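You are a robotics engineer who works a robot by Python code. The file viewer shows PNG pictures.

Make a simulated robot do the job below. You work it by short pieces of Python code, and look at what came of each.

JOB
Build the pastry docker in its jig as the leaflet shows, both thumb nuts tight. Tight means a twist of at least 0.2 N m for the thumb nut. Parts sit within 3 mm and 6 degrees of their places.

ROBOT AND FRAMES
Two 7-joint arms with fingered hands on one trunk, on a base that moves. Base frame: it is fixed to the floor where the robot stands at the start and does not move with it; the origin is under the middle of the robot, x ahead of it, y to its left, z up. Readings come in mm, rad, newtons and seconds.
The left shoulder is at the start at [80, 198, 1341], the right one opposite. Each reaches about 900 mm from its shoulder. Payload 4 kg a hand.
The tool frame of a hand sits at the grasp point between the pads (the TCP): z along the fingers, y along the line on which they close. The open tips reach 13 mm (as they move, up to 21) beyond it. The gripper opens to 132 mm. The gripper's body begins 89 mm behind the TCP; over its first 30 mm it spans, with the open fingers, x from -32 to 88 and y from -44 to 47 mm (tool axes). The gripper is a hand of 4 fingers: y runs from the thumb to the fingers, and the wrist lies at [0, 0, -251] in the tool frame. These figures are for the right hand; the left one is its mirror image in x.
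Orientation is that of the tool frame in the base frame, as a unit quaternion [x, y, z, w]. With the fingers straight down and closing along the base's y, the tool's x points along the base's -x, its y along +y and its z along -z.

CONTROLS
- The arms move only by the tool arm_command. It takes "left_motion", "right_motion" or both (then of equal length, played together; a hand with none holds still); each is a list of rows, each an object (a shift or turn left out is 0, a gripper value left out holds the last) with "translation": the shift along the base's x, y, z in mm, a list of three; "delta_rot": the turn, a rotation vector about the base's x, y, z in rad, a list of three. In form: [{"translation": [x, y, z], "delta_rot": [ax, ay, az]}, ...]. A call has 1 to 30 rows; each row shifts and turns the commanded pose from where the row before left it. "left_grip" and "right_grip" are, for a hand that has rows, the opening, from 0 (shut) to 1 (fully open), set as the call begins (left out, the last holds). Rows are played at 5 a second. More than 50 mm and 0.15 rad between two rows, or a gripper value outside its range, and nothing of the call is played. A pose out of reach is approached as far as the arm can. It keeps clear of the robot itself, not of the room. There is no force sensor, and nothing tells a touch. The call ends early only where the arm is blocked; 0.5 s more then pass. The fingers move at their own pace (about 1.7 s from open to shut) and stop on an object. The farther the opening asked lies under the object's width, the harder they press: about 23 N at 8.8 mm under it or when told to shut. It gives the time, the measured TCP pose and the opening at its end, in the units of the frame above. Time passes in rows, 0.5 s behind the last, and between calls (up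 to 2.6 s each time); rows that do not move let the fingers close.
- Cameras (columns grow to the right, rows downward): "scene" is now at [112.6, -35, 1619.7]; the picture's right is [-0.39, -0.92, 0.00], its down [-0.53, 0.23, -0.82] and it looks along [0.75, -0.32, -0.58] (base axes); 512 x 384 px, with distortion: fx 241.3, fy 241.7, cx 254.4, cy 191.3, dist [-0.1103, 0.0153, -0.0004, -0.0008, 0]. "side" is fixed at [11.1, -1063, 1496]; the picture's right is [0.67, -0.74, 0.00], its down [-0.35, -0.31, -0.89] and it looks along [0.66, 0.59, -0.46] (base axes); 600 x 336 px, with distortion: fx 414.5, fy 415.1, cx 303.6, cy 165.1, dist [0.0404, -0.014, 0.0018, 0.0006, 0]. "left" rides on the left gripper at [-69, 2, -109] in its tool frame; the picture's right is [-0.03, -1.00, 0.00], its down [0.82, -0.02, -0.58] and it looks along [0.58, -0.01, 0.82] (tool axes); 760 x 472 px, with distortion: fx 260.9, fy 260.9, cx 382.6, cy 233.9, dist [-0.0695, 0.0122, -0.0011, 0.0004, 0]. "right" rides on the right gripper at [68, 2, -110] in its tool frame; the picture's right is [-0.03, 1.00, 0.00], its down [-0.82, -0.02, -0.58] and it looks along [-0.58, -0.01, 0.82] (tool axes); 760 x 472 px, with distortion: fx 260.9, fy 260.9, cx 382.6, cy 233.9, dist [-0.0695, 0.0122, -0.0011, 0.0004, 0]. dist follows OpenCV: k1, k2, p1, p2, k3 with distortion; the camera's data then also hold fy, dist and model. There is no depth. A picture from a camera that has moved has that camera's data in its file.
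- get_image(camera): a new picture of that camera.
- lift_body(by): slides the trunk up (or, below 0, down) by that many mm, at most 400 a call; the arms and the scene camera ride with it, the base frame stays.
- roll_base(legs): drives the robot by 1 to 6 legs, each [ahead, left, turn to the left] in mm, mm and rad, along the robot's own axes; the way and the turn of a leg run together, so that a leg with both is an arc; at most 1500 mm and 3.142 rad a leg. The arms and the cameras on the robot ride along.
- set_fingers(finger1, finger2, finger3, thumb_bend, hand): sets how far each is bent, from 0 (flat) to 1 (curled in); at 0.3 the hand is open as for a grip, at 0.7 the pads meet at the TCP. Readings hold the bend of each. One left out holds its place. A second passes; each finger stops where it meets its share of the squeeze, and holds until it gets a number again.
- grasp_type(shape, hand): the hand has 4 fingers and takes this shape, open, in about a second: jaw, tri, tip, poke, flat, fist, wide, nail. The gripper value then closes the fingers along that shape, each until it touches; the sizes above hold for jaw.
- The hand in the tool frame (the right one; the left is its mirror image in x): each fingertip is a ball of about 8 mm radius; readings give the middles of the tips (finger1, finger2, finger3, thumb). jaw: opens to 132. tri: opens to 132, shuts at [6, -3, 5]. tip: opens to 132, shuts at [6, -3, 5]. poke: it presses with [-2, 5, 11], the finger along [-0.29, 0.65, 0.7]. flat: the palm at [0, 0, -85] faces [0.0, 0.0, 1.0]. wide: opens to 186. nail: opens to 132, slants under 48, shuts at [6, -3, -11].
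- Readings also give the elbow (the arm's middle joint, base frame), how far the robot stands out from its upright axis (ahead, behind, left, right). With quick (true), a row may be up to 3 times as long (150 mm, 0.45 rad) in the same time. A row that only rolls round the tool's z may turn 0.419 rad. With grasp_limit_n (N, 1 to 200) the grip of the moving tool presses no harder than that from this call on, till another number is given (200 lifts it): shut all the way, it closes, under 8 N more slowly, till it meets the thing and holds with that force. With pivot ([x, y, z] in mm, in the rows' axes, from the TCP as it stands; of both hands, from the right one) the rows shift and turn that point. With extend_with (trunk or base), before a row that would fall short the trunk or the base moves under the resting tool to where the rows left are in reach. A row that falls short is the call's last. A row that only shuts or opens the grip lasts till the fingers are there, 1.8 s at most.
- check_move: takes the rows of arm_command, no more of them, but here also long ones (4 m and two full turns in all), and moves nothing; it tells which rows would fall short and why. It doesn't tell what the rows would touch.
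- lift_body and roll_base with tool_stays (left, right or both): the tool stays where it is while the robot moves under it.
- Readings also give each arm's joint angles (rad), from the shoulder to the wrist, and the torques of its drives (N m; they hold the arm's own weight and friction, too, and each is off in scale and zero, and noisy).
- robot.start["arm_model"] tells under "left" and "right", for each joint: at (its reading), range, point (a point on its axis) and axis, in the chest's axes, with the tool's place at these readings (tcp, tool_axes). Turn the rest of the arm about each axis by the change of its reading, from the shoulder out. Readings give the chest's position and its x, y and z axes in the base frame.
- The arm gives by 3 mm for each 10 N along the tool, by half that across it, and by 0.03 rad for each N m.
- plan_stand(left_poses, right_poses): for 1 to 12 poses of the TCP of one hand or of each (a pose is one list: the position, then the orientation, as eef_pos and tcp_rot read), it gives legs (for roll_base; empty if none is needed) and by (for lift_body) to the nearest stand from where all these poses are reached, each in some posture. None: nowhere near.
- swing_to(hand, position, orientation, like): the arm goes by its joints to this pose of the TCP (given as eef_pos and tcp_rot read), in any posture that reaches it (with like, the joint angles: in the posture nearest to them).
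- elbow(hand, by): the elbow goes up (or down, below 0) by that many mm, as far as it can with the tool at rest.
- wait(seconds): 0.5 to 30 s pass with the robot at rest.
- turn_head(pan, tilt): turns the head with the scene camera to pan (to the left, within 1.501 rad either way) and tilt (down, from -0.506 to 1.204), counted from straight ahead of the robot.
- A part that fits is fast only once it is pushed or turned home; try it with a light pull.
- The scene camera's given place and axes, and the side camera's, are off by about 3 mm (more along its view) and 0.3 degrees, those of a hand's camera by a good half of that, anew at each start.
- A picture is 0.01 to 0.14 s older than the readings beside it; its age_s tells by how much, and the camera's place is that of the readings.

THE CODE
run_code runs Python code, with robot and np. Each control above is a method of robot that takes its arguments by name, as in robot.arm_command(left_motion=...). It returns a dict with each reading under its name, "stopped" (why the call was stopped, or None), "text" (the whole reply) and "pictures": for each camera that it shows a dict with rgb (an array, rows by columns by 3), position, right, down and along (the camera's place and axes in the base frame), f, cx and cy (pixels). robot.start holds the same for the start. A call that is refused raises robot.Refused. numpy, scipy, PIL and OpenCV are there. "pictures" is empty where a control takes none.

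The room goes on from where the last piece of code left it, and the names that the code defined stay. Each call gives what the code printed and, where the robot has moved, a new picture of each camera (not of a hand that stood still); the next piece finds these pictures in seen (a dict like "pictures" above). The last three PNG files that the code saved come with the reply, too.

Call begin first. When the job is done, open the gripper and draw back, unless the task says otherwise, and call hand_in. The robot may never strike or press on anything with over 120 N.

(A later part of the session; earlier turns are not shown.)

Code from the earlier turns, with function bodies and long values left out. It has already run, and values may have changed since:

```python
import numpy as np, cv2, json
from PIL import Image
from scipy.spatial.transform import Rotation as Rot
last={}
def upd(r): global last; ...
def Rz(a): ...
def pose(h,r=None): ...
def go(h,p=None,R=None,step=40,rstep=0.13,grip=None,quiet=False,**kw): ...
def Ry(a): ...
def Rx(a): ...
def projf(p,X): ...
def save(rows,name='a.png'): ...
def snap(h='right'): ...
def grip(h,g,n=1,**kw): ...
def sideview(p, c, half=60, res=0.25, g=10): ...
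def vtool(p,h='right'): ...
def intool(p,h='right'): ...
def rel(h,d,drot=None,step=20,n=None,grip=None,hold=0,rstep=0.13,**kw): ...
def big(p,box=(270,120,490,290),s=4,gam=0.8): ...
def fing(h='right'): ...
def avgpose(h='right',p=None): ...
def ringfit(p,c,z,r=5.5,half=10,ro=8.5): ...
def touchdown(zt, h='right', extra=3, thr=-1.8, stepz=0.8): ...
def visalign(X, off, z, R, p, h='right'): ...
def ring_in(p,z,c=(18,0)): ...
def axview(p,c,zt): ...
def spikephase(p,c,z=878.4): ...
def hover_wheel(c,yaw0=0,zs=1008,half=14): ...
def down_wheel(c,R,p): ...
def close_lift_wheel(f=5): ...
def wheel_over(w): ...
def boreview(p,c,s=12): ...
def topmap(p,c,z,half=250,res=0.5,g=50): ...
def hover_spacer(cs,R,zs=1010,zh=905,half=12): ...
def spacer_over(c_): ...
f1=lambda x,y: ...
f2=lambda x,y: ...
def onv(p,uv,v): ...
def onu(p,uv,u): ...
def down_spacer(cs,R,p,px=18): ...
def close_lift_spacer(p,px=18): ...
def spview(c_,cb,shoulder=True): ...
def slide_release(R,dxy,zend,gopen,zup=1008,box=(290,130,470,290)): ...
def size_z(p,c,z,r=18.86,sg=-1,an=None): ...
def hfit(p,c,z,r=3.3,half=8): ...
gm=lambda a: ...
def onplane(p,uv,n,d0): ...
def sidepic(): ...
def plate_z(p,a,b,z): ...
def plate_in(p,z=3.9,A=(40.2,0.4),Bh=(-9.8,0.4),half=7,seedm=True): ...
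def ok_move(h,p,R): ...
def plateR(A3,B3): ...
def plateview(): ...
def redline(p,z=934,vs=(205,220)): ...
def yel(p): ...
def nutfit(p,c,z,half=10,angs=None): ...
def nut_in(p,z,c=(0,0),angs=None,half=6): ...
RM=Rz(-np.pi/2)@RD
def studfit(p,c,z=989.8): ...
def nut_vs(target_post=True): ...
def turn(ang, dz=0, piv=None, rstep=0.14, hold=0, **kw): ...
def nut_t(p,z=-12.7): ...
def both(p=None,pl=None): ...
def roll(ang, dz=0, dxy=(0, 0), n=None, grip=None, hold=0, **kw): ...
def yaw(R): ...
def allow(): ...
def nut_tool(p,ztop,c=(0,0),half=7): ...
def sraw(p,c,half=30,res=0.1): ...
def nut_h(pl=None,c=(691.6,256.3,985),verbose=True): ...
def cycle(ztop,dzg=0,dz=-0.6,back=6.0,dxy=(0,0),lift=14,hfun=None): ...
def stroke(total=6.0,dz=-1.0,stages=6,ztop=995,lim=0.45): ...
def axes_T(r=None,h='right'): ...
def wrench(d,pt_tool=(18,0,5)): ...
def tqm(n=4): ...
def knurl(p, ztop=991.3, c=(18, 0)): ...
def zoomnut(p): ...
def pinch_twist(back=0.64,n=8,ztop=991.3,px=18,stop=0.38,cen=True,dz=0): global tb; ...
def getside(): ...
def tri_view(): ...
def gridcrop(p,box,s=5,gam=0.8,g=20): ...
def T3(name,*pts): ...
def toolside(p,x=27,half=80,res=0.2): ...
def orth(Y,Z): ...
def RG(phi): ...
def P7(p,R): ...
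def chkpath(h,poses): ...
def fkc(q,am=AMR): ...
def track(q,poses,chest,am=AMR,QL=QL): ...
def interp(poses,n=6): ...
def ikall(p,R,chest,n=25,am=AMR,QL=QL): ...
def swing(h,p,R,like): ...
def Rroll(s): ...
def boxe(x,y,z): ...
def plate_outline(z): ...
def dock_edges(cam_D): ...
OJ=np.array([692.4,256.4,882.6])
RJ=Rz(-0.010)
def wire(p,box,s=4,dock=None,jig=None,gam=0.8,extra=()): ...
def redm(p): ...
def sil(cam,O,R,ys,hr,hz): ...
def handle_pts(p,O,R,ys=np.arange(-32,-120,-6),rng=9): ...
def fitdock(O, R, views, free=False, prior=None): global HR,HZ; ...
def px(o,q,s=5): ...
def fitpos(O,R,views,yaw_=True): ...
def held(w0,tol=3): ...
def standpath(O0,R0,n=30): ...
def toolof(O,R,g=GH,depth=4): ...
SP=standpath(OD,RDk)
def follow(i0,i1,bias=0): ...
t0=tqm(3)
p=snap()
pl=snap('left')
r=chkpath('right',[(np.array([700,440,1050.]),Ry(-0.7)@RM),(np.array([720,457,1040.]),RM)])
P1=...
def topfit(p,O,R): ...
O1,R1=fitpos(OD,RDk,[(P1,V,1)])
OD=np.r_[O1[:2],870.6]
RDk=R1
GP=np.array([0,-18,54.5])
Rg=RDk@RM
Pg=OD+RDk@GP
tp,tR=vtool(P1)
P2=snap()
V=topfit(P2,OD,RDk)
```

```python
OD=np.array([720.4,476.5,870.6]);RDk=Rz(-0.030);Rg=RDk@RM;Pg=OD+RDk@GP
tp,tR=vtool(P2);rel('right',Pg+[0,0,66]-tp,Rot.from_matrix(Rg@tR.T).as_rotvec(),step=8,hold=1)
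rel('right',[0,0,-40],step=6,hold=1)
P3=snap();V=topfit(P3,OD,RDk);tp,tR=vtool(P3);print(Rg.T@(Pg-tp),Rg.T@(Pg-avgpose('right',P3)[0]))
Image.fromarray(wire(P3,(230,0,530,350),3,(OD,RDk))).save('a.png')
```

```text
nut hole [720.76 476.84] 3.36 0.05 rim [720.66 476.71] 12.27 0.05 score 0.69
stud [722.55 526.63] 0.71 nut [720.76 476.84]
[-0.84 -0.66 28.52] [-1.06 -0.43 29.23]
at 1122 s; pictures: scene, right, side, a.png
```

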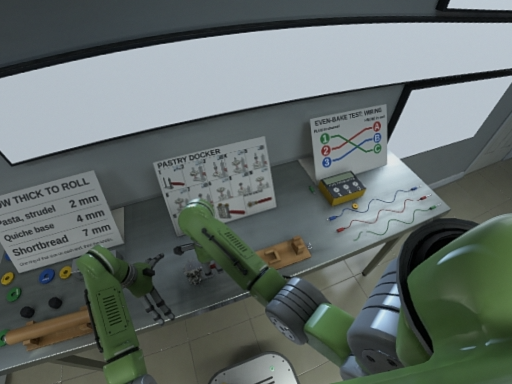

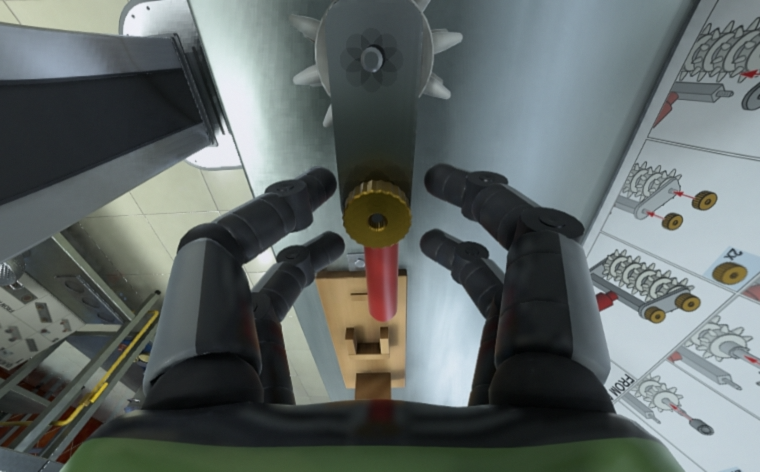

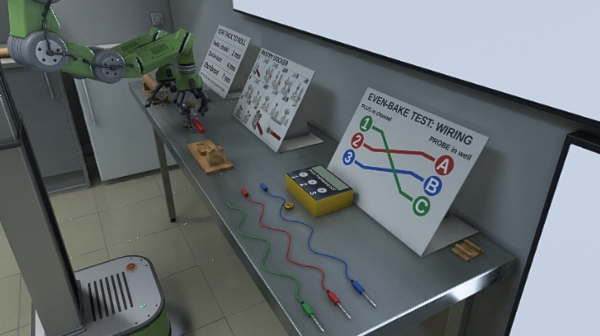

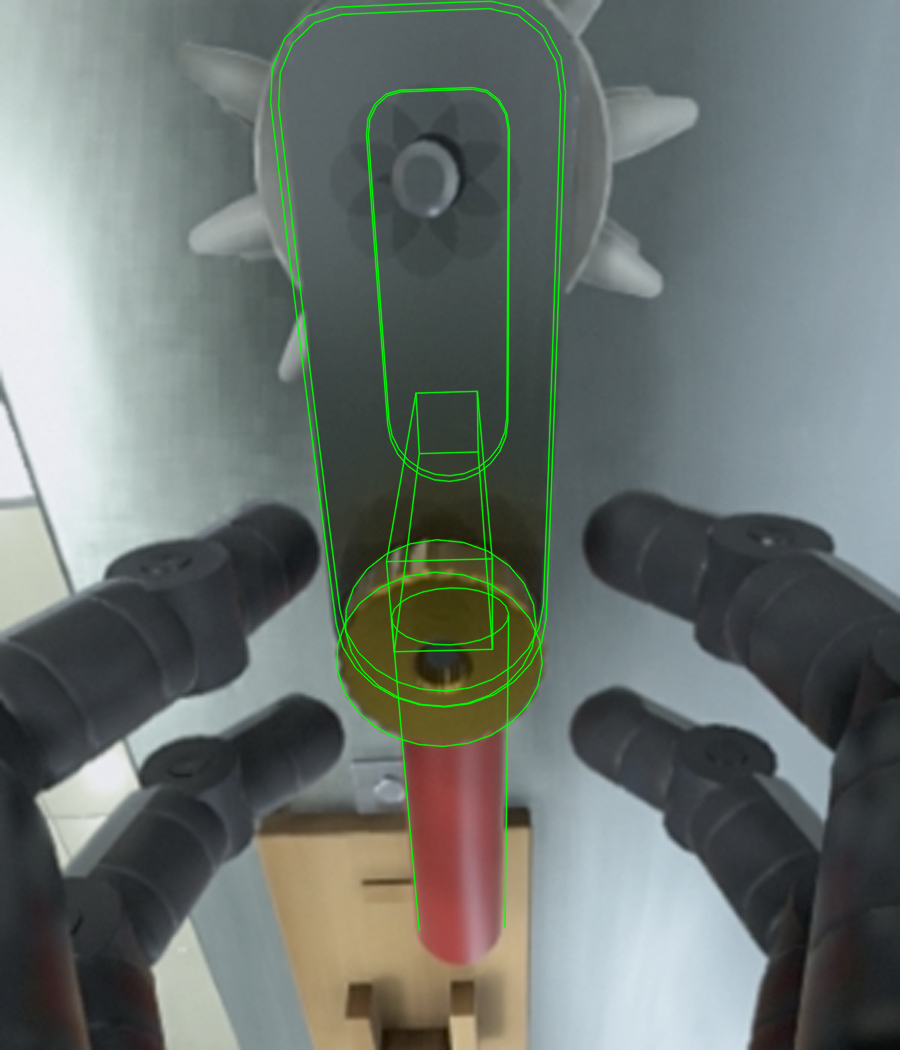

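```python
rel('right',Rg@np.array([-0.7,-0.4,28.7]),step=6,hold=1)
Pa=snap();print(Rg.T@(Pg-avgpose('right',Pa)[0]));tb=tqm(3)
grip('right',0,1,grasp_limit_n=200)
for k in range(2): upd(robot.wait(seconds=1.5));fing()
print(wrench(tqm(2)-tb,(0,0,5)).round(1))
Pb=snap();Tg=avgpose('right',Pb);print(Rg.T@(Pg-Tg[0]))
rel('right',[0,0,6],step=2,hold=1);fing();print(wrench(tqm(3)-tb,(0,0,5)).round(1))
Pc=snap();upd(robot.wait(seconds=6));Pd=snap();fing()
save([[big(x,(260,20,500,420),2) for x in (Pa,Pb,Pc,Pd)]],'a.png')
pl=snap('left');Image.fromarray(sideview(pl,(719.5,525,925),65,0.15,10)).save('b.png')
```

```text
[ 0.2   0.68 -1.13]
w 12.6 tips [ 18.6  12.4   5.4 -18.2  16.2   4.6 -17.8 -16.7   4.3  18.3 -11.8   4.9] bend [0.68, 0.65, 0.65, 0.67]
w 12.6 tips [ 18.6  12.4   5.4 -18.2  16.2   4.6 -17.8 -16.7   4.3  18.3 -11.8   4.9] bend [0.68, 0.65, 0.65, 0.67]
[ 0.1 -0.1  4.5  0. ]
[-0.   -0.33 -3.06]
w 12.5 tips [ 18.6  12.4   5.4 -18.2  16.2   4.6 -17.8 -16.7   4.3  18.3 -11.8   4.9] bend [0.68, 0.65, 0.65, 0.67]
[-0.2  0.1  5.6  0. ]
w 12.6 tips [ 18.6  12.4   5.4 -18.2  16.2   4.6 -17.8 -16.7   4.3  18.3 -11.8   4.9] bend [0.68, 0.65, 0.65, 0.67]
at 1139 s; pictures: scene, right, side, a.png, b.png
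```

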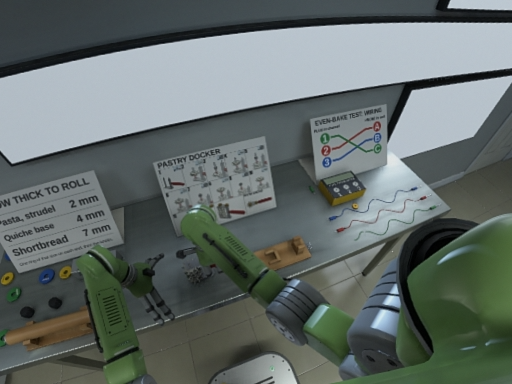

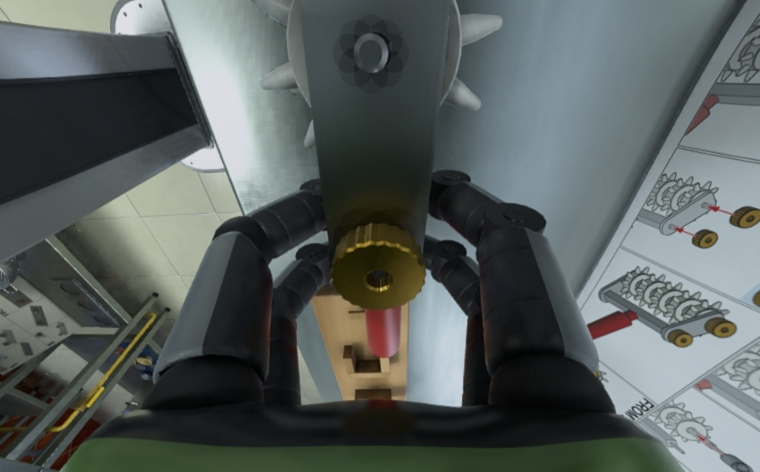

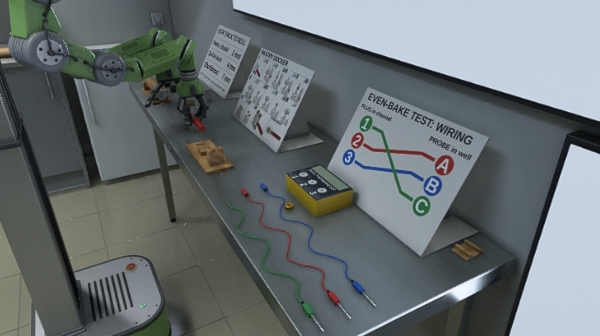

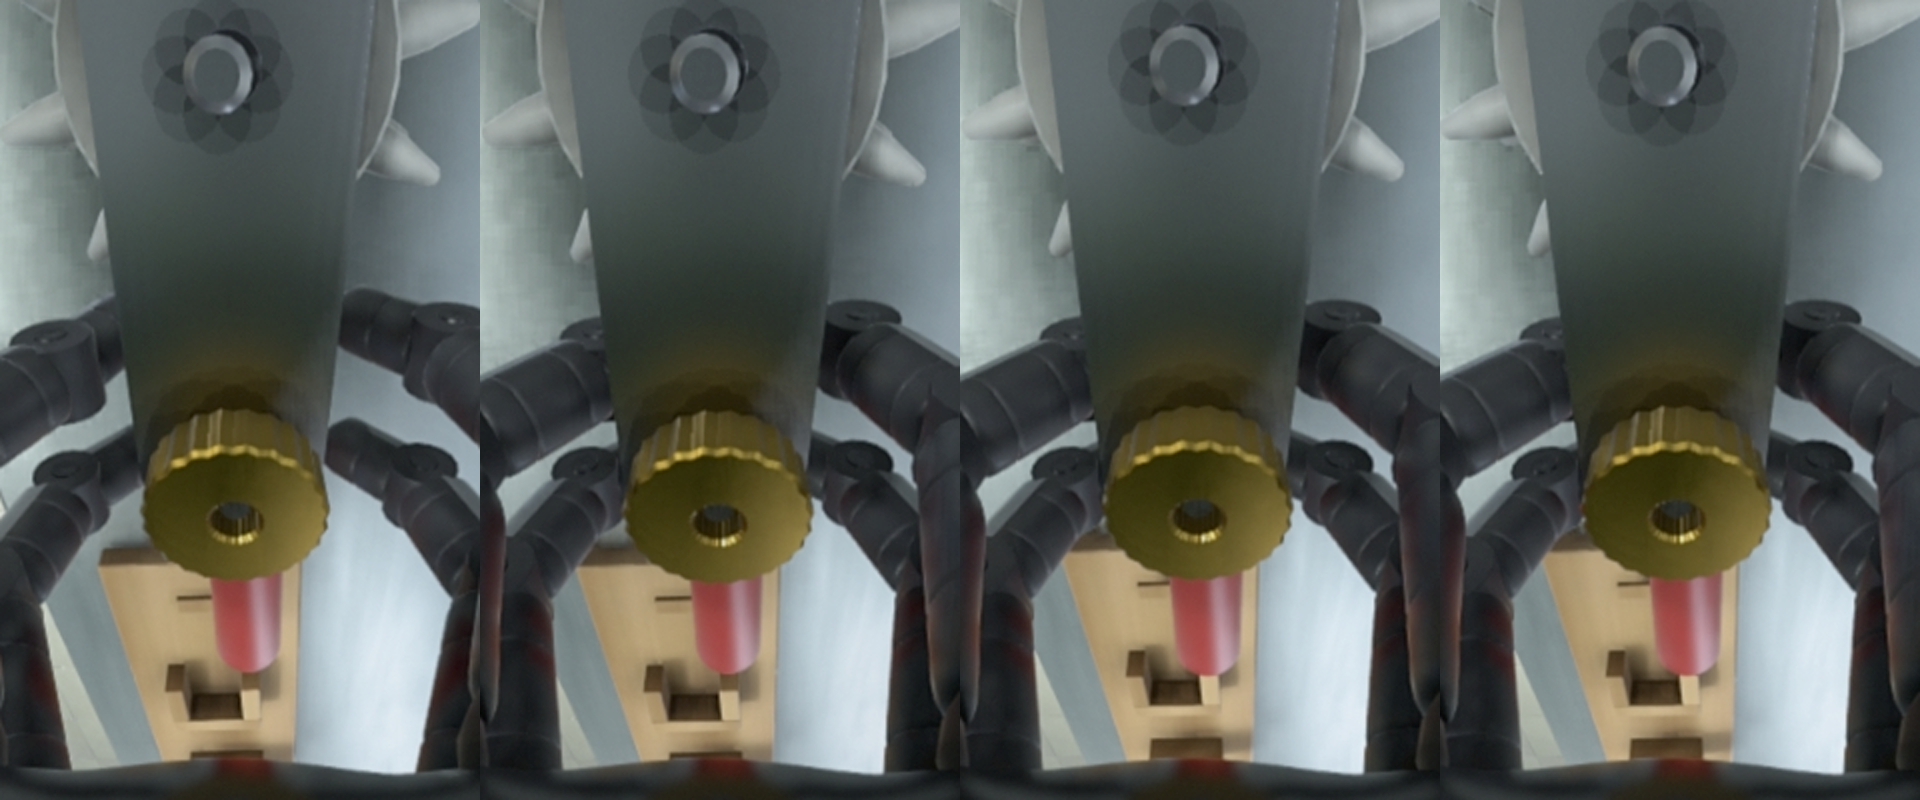

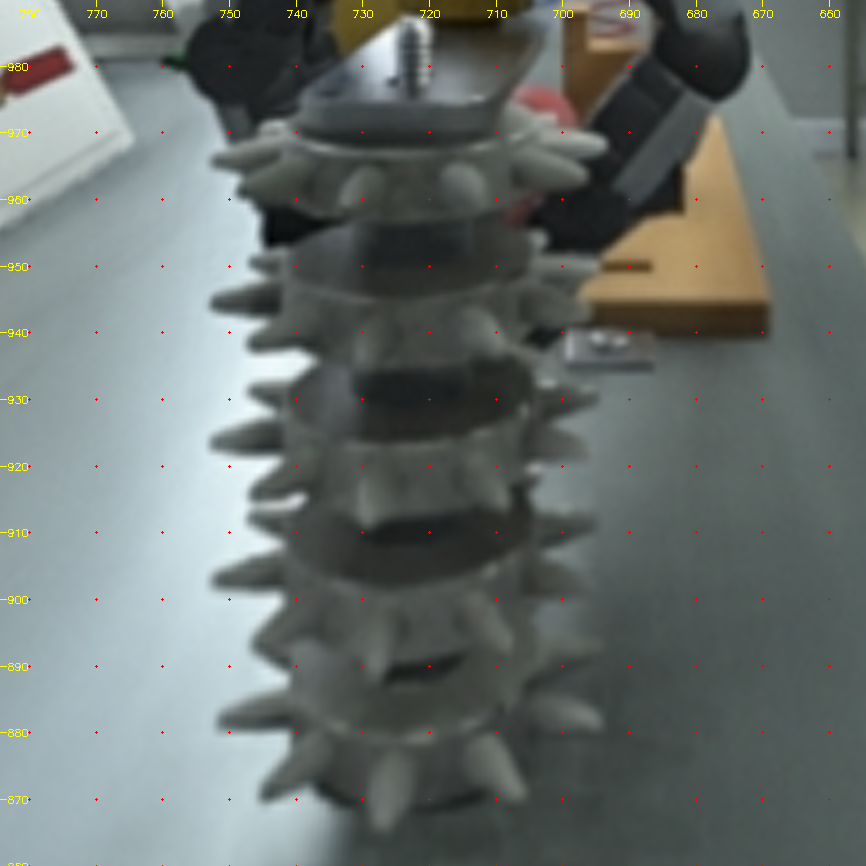

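```python
GPm=np.array([0.0,-18.2,52.6])
RJt=RJ@Rx(0.01)@RM
def Pj(dy,dz): return OJ+RJ@(GPm+[0,dy,dz])
tp,tR=avgpose();rel('right',[0,0,870.6+32+GPm[2]-tp[2]],step=5)
if held(12.6): go('right',Pj(130,20),RJt,step=15)
if held(12.6): go('right',Pj(30,20),RJt,step=12)
pL,RLc=pose('left')
if held(12.6) and ok_move('left',[692.5,450,939],RLc): go('left',[692.5,450,939],RLc,step=30)
rel('right',[0,0,0],hold=1)
p=snap();pl=snap('left');tp,tR=avgpose('right',p);print(tp-Pj(30,20))
Od=OJ+RJ@np.array([0,30,20.])
save([[wire(p,(250,0,510,420),2,(Od,RJ),(OJ,RJ)),wire(pl,(310,140,450,420),3,(Od,RJ),(OJ,RJ)),big(pl,(310,140,450,420),3)]],'a.png')
```

```text
right T [693.93 366.72 953.5 ] z [-0.    0.01 -1.  ] y [ 1.   -0.01 -0.  ] w 12.6 q [-0.258, -0.483, 1.267, 0.983, 0.789, -2.203, 1.04] chest 1424.7
right T [691.85 270.22 954.9 ] z [-0.    0.01 -1.  ] y [ 1.   -0.01 -0.  ] w 12.5 q [0.009, -0.538, 1.26, 1.044, 0.792, -2.208, 0.777] chest 1429.5
left T [690.08 448.06 939.1 ] z [ 0.   -0.35 -0.94] y [-1. -0. -0.] w 184.0 q [-0.344, -0.176, 0.604, 1.422, 2.761, 2.11, -0.297] chest 1429.5
[-0.45  1.39 -0.94]
at 1148 s; pictures: scene, right, left, side, a.png
```

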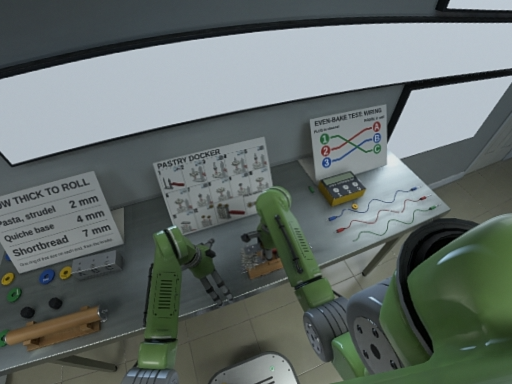

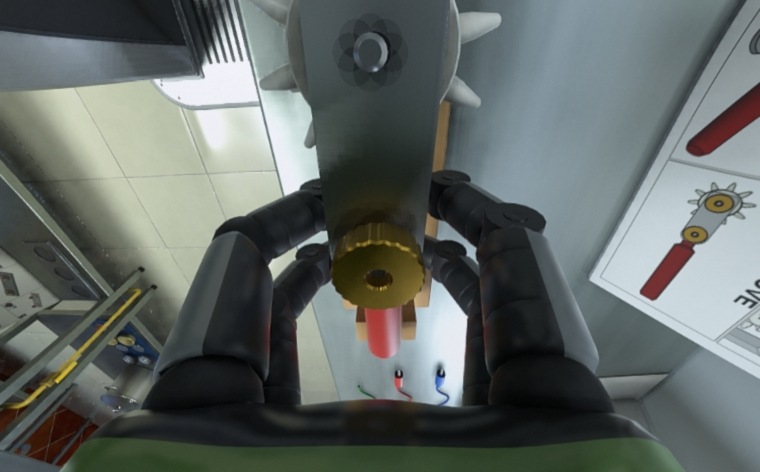

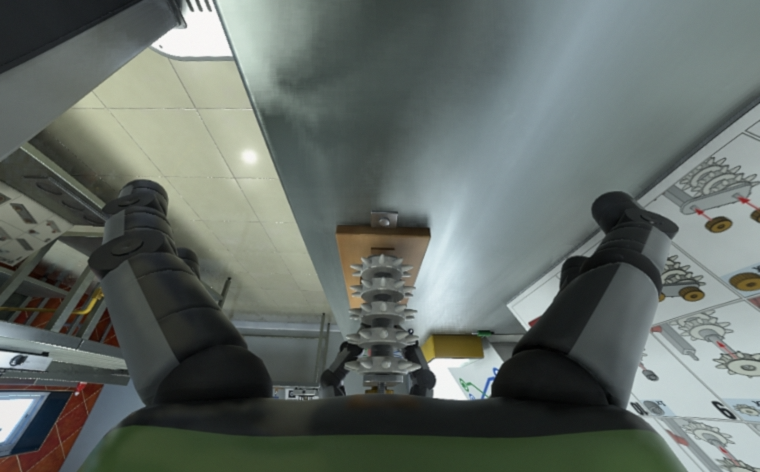

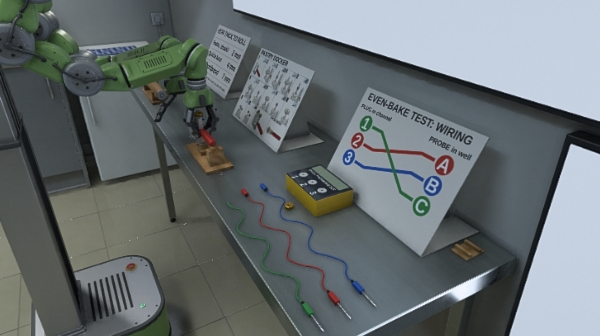

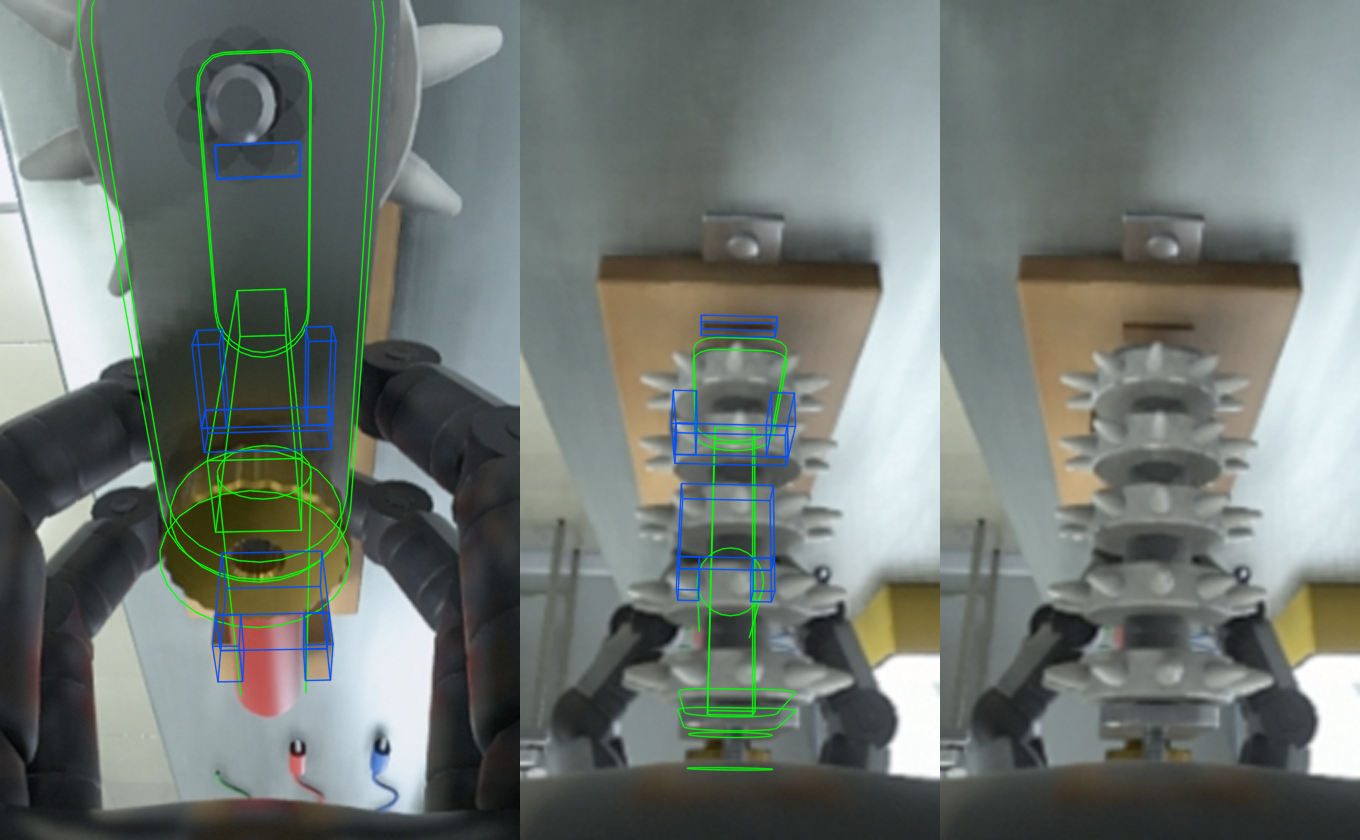

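```python
turn(-0.012,0,(18,0));rel('right',[0.7,-1.0,0]);t0=tqm(2)
rel('right',[0,0,-6],step=3,hold=1);print(wrench(tqm(2)-t0,(18,0,50)).round(1))
def jigview(dy,dz):
    p=snap();pl=snap('left');tp,tR=avgpose('right',p);e=tp-Pj(dy,dz);print('err',e.round(1),'w',last['right_grip_width'])
    return np.hstack([cv2.resize(big(p,(340,280,425,380),6),(510,600)),cv2.resize(sideview(pl,(692.6,306.4+dy,925),60,0.2,10),(600,600)),cv2.resize(getside()['rgb'][115:175,185:235],(500,600),interpolation=cv2.INTER_CUBIC)])
a=jigview(30,14)
rel('right',[0,0,-5],step=2,hold=1);print(wrench(tqm(2)-t0,(18,0,50)).round(1))
b=jigview(30,9);save([[a],[b]],'a.png')
```

```text
[ 0.5 -0.2 -1.2 -0. ]
err [-0.  -0.1 -0.7] w 12.5
[ 0.7 -0.2 -1.3 -0. ]
err [ 0.4  1.  -0.3] w 12.5
at 1152 s; pictures: scene, right, side, a.png
```

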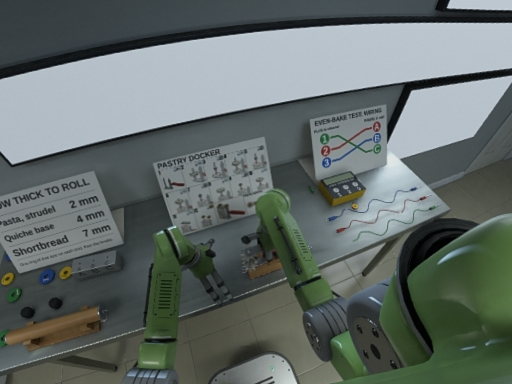

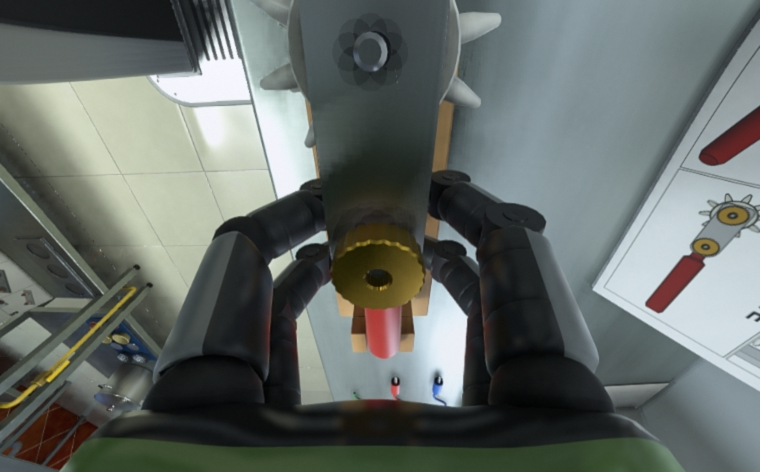

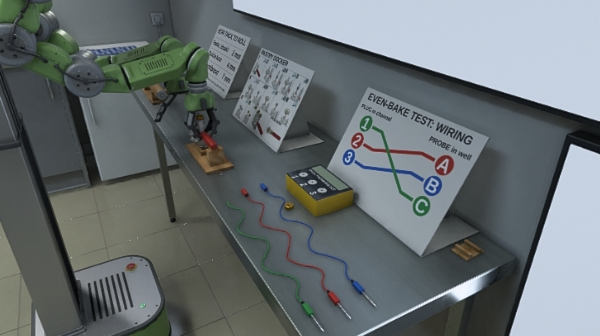

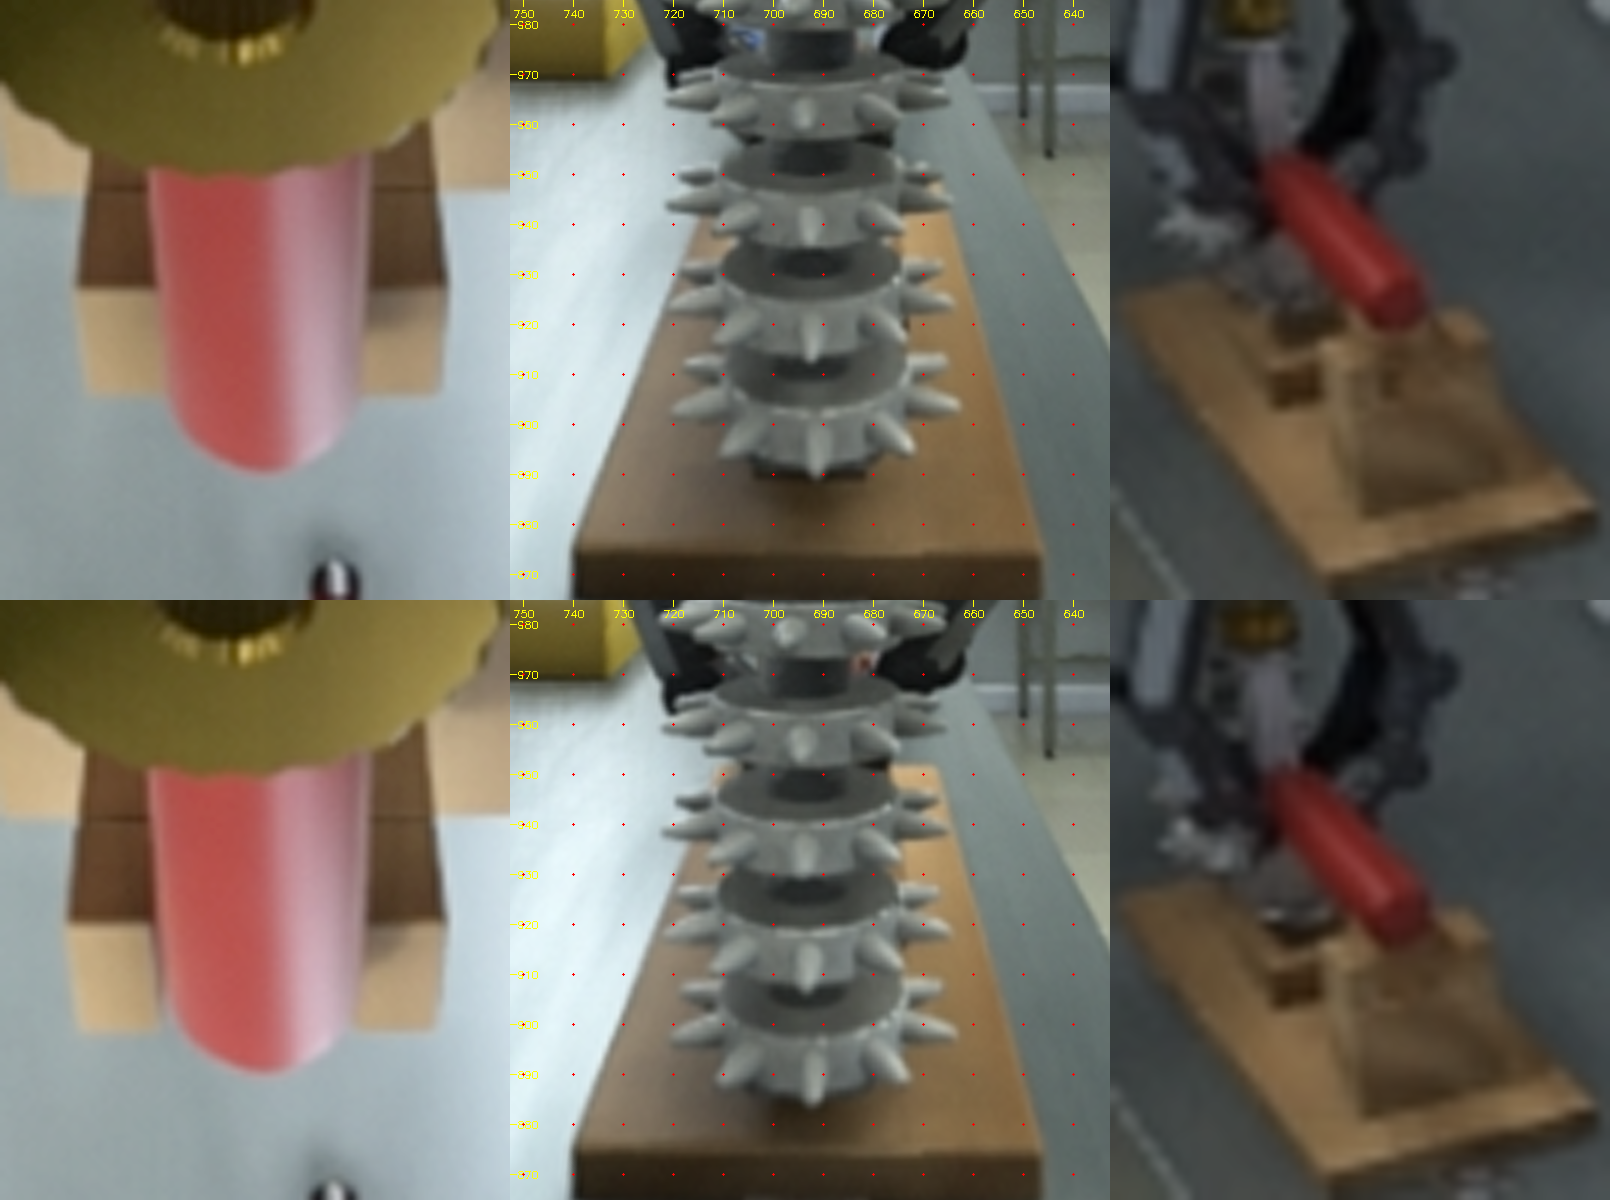

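```python
rel('right',[-0.3,0,-2.5],[0,-0.012,0],n=2,hold=1);print(wrench(tqm(2)-t0,(18,0,50)).round(1))
rel('right',RJ@np.array([0,-2,0]),hold=1);t1=tqm(2)
for k in range(7):
    rel('right',RJ@np.array([0,-3.5,0]),n=2);w=wrench(tqm(2)-t1,(18,0,50));tp,_=avgpose();print(k,(RJ.T@(tp-Pj(0,0))).round(1),w.round(1))
    if np.abs(w[:3]).max()>3: break
Image.fromarray(jigview(4,6)).save('a.png')
```

```text
[ 0.6 -0.2 -1.1 -0. ]
0 [ 0.6 24.6  6.3] [-0.5  0.   0.8  0. ]
1 [-0.2 22.2  4.9] [ 0.2 -0.  -0.8  0. ]
2 [ 0.6 18.6  6.1] [-0.6  0.1  0.7  0. ]
3 [ 0.4 14.2  5.9] [ 0.2  0.  -0.2  0. ]
4 [ 1.  10.3  6. ] [0.  0.  0.9 0. ]
5 [-0.2  6.1  6.7] [ 0.4 -0.1 -0.5 -0. ]
6 [0.4 2.5 5.8] [ 0.  -0.  -0.2  0. ]
err [ 0.4 -1.5 -0.2] w 12.4
at 1164 s; pictures: scene, right, side, a.png
```

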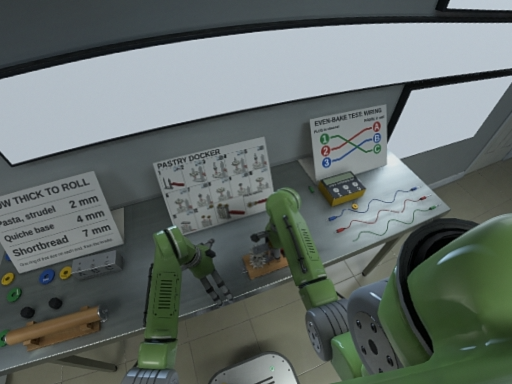

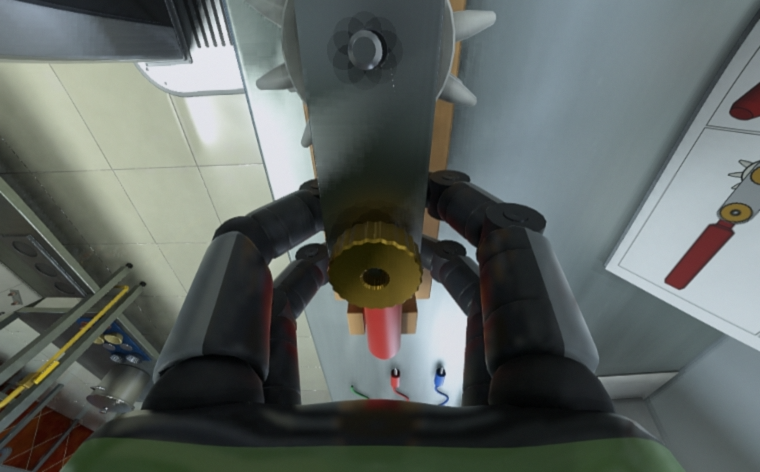

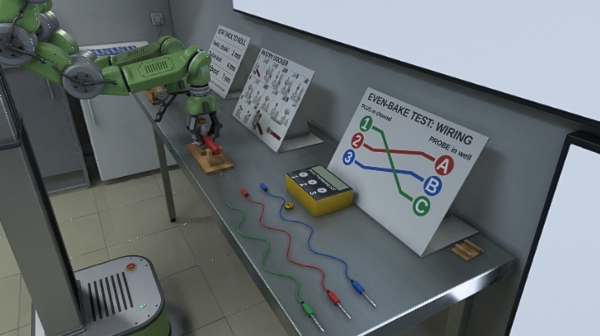

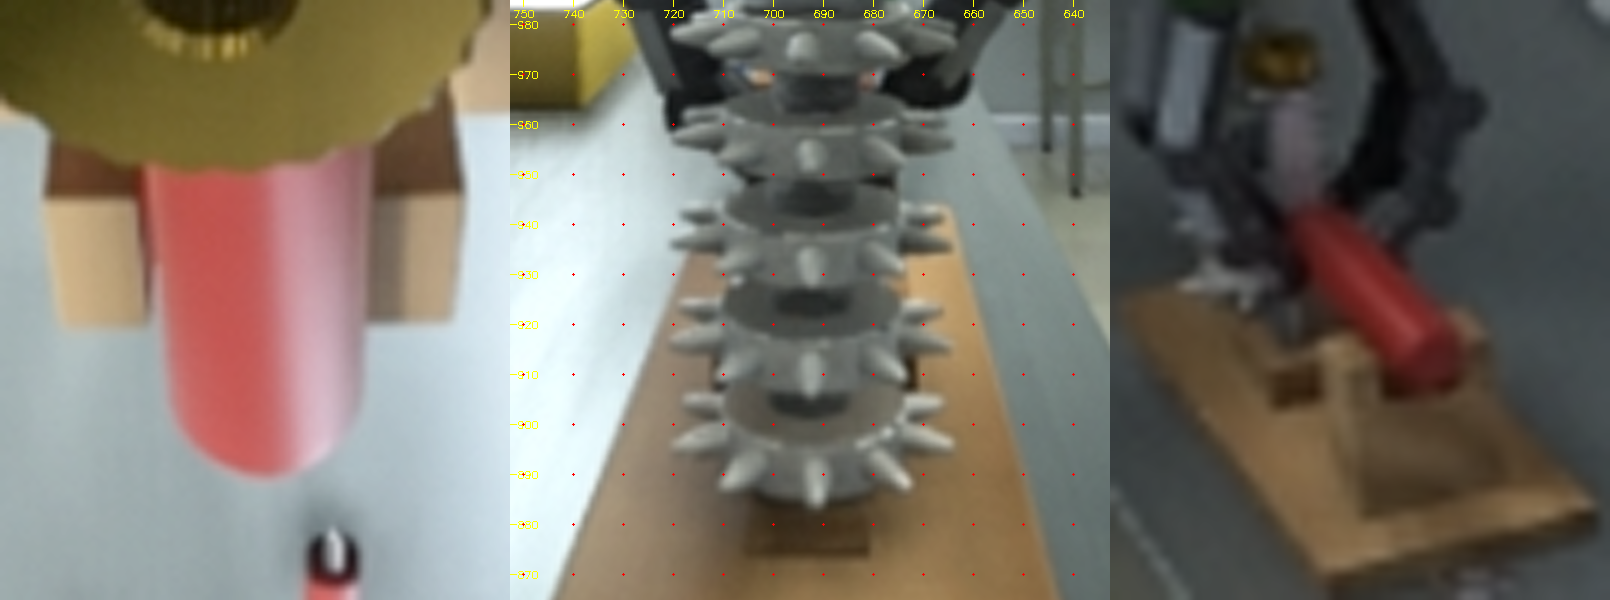

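```python
def stud_t(p):
    s,sc_=studfit(intool(p),(68,0),-54.);return s
s0=stud_t(snap());print(s0)
for k in range(6):
    rel('right',RJ@np.array([0,-1.0,0]),hold=1);p=snap();w=wrench(tqm(2)-t1,(18,0,50));tp,_=avgpose('right',p);ds=stud_t(p)-s0
    print(k,(RJ.T@(tp-Pj(0,0))).round(1),w.round(1),ds.round(2))
    if ds[0]<-0.35 or w[1]<-1.2: break
Image.fromarray(jigview(0,6)).save('a.png')
```

```text
[69.15  0.25]
0 [-0.1  1.6  6.9] [-0.5  0.2  0.2  0. ] [0. 0.]
1 [-0.2  1.6  6.7] [-0.4  0.1  0.6  0. ] [0.  0.2]
2 [-0.5  0.1  5.2] [-0.2 -0.   0.5  0. ] [0.  0.2]
3 [ 1.  -0.2  5. ] [-0.3 -1.   0.4 -0. ] [-0.3  0.2]
4 [ 0.1 -0.7  5.8] [-0.2 -2.2  1.3  0. ] [-0.6  0.6]
err [ 0.2 -0.8  0.3] w 12.5
at 1169 s; pictures: scene, right, side, a.png
```

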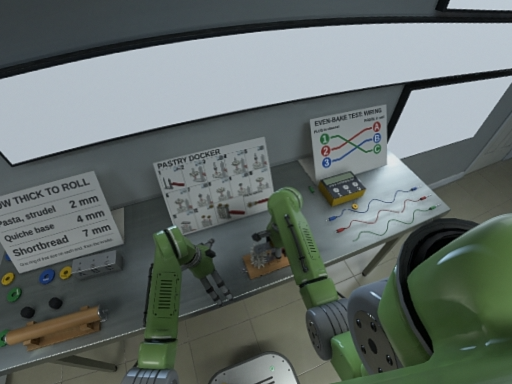

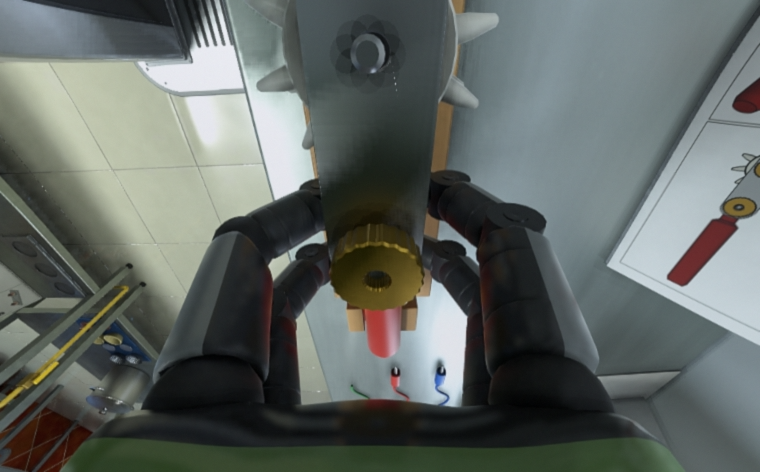

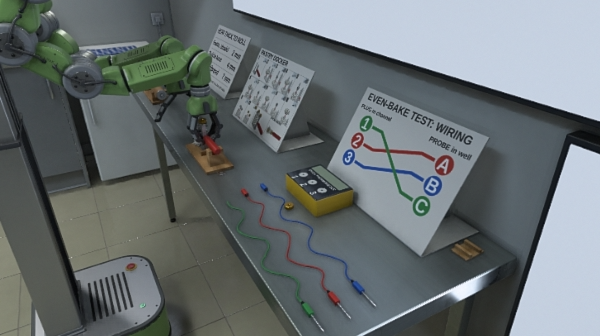

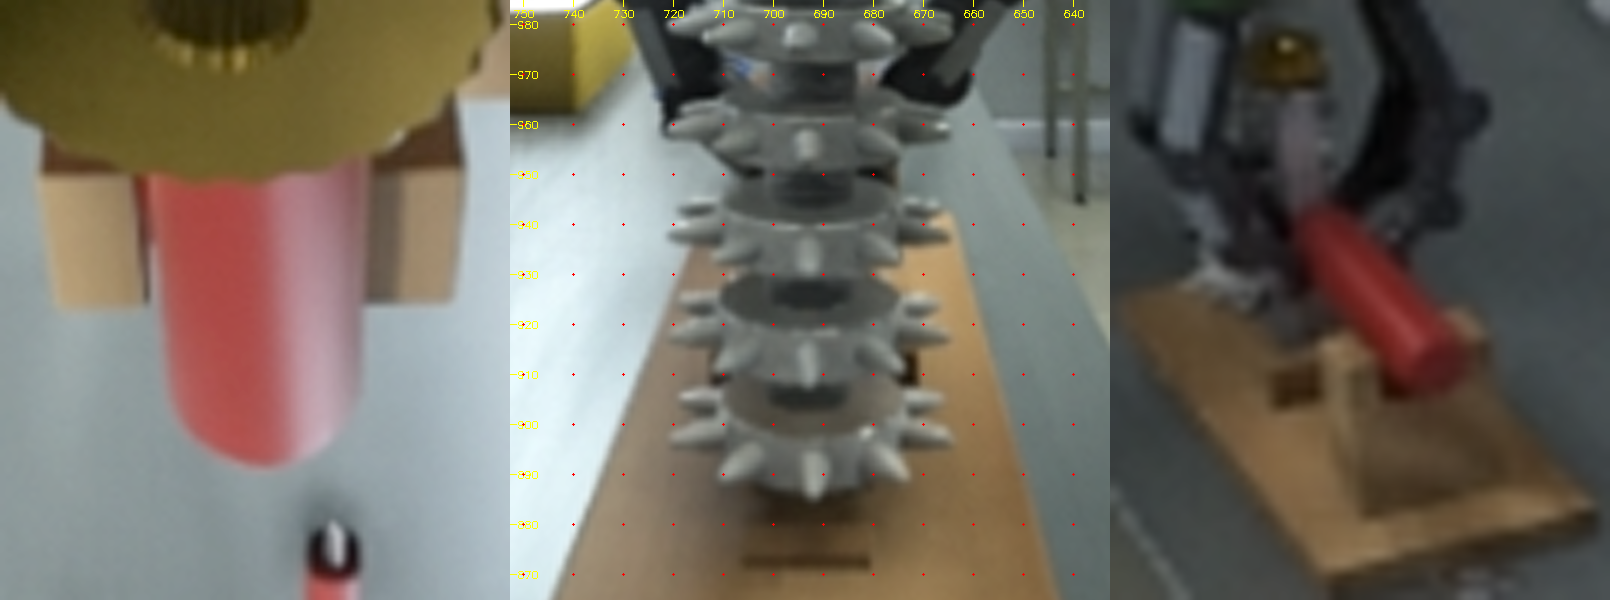

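```python
rel('right',RJ@np.array([0,0.6,0]),hold=1)
for k in range(10):
    rel('right',[0,0,-1.0],hold=1);p=snap();w=wrench(tqm(2)-t1,(18,0,50));tp,_=avgpose('right',p);ds=stud_t(p)-s0
    print(k,(RJ.T@(tp-Pj(0,0))).round(1),w.round(1),ds.round(2))
    if w[2]<-4.5: break
Image.fromarray(jigview(0,0)).save('a.png')
```

```text
0 [ 0.5 -0.4  4.6] [ 0.6 -1.4 -0.2 -0. ] [-0.2  0.3]
1 [ 1.2 -1.5  3.2] [ 0.7 -1.  -0.4 -0. ] [-0.2  0.5]
2 [ 0.  -1.2  1.6] [ 0.5 -2.2 -0.5 -0.1] [-0.4  0.3]
3 [ 0.1 -1.1  1.3] [-0.  -1.5  0.2  0. ] [-0.2  0.4]
4 [-0.6 -0.6  0.5] [ 0.5 -1.2 -0.3 -0. ] [-0.1  0.4]
5 [-0.7 -0.6  0.5] [ 0.3 -1.2  0.  -0. ] [-0.1  0.5]
6 [ 1.1 -0.9 -0.9] [ 1.4 -0.5 -3.  -0.1] [-0.2  0.7]
7 [ 1.2 -0.8 -1.1] [ 0.  -0.1 -3.4 -0. ] [-0.2  1.2]
8 [ 1.2 -0.9 -1.2] [ 0.   0.1 -5.7 -0. ] [-0.2  1.4]
err [ 1.2 -0.8 -1.3] w 12.6
at 1179 s; pictures: scene, right, side, a.png
```

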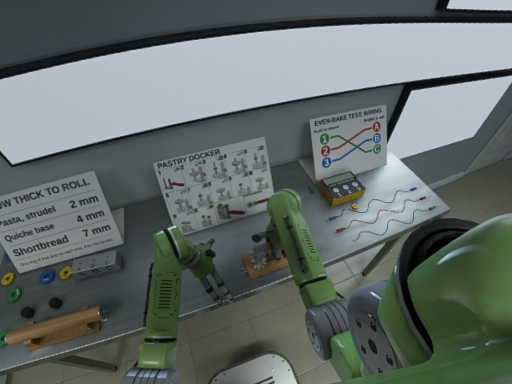

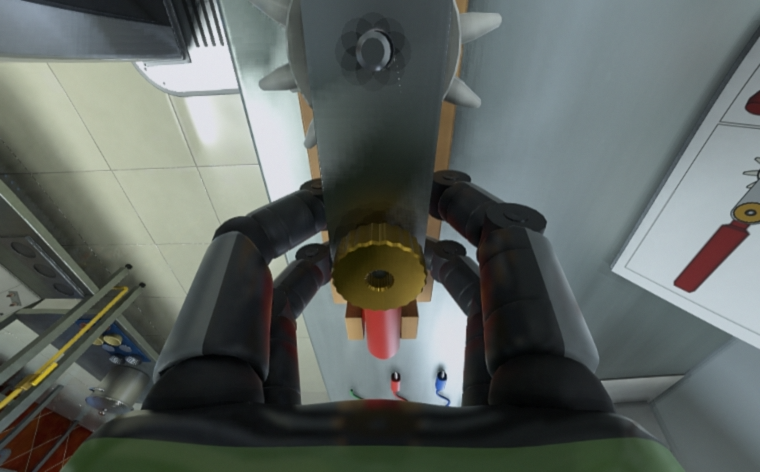

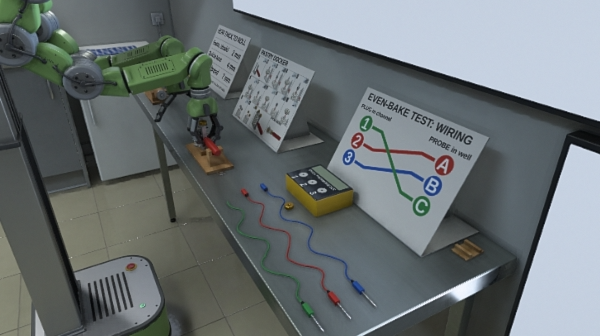

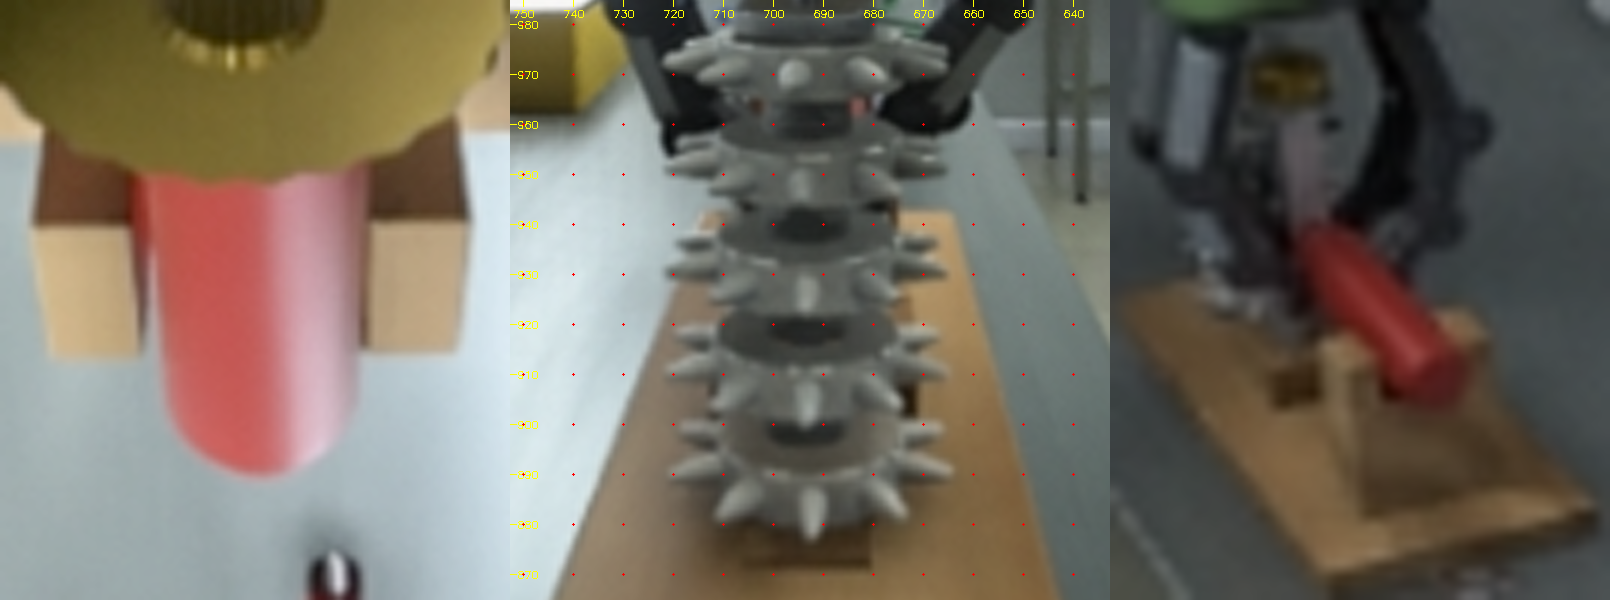

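```python
grip('right',0.31,3);fing()
p=snap();print(stud_t(p))
rel('right',[0,0,85],step=6,hold=1)
p=snap();pl=snap('left');V=topfit(p,OJ,RJ);nut_h(pl)
save([[wire(p,(290,0,470,320),3,None,(OJ,RJ)),cv2.resize(sideview(pl,(692.6,306.4,935),70,0.2,10),(960,960))]],'a.png')
```

```text
w 41.2 tips [ 18.1  27.7   5.2 -18.2  27.9   5.3 -17.9 -29.1   5.3  18.9 -28.4   5.2] bend [0.58, 0.58, 0.57, 0.58]
[69.05  1.75]
nut hole [692.73 256.61] 3.46 0.08 rim [692.97 256.52] 12.25 0.12 score 0.82
stud [691.55 306.55] 0.65 nut [692.73 256.61]
nut u 692.8 rim z 986.8 994.8 ref edge 967.0 mid-ref 23.9
at 1184 s; pictures: scene, right, side, a.png
```

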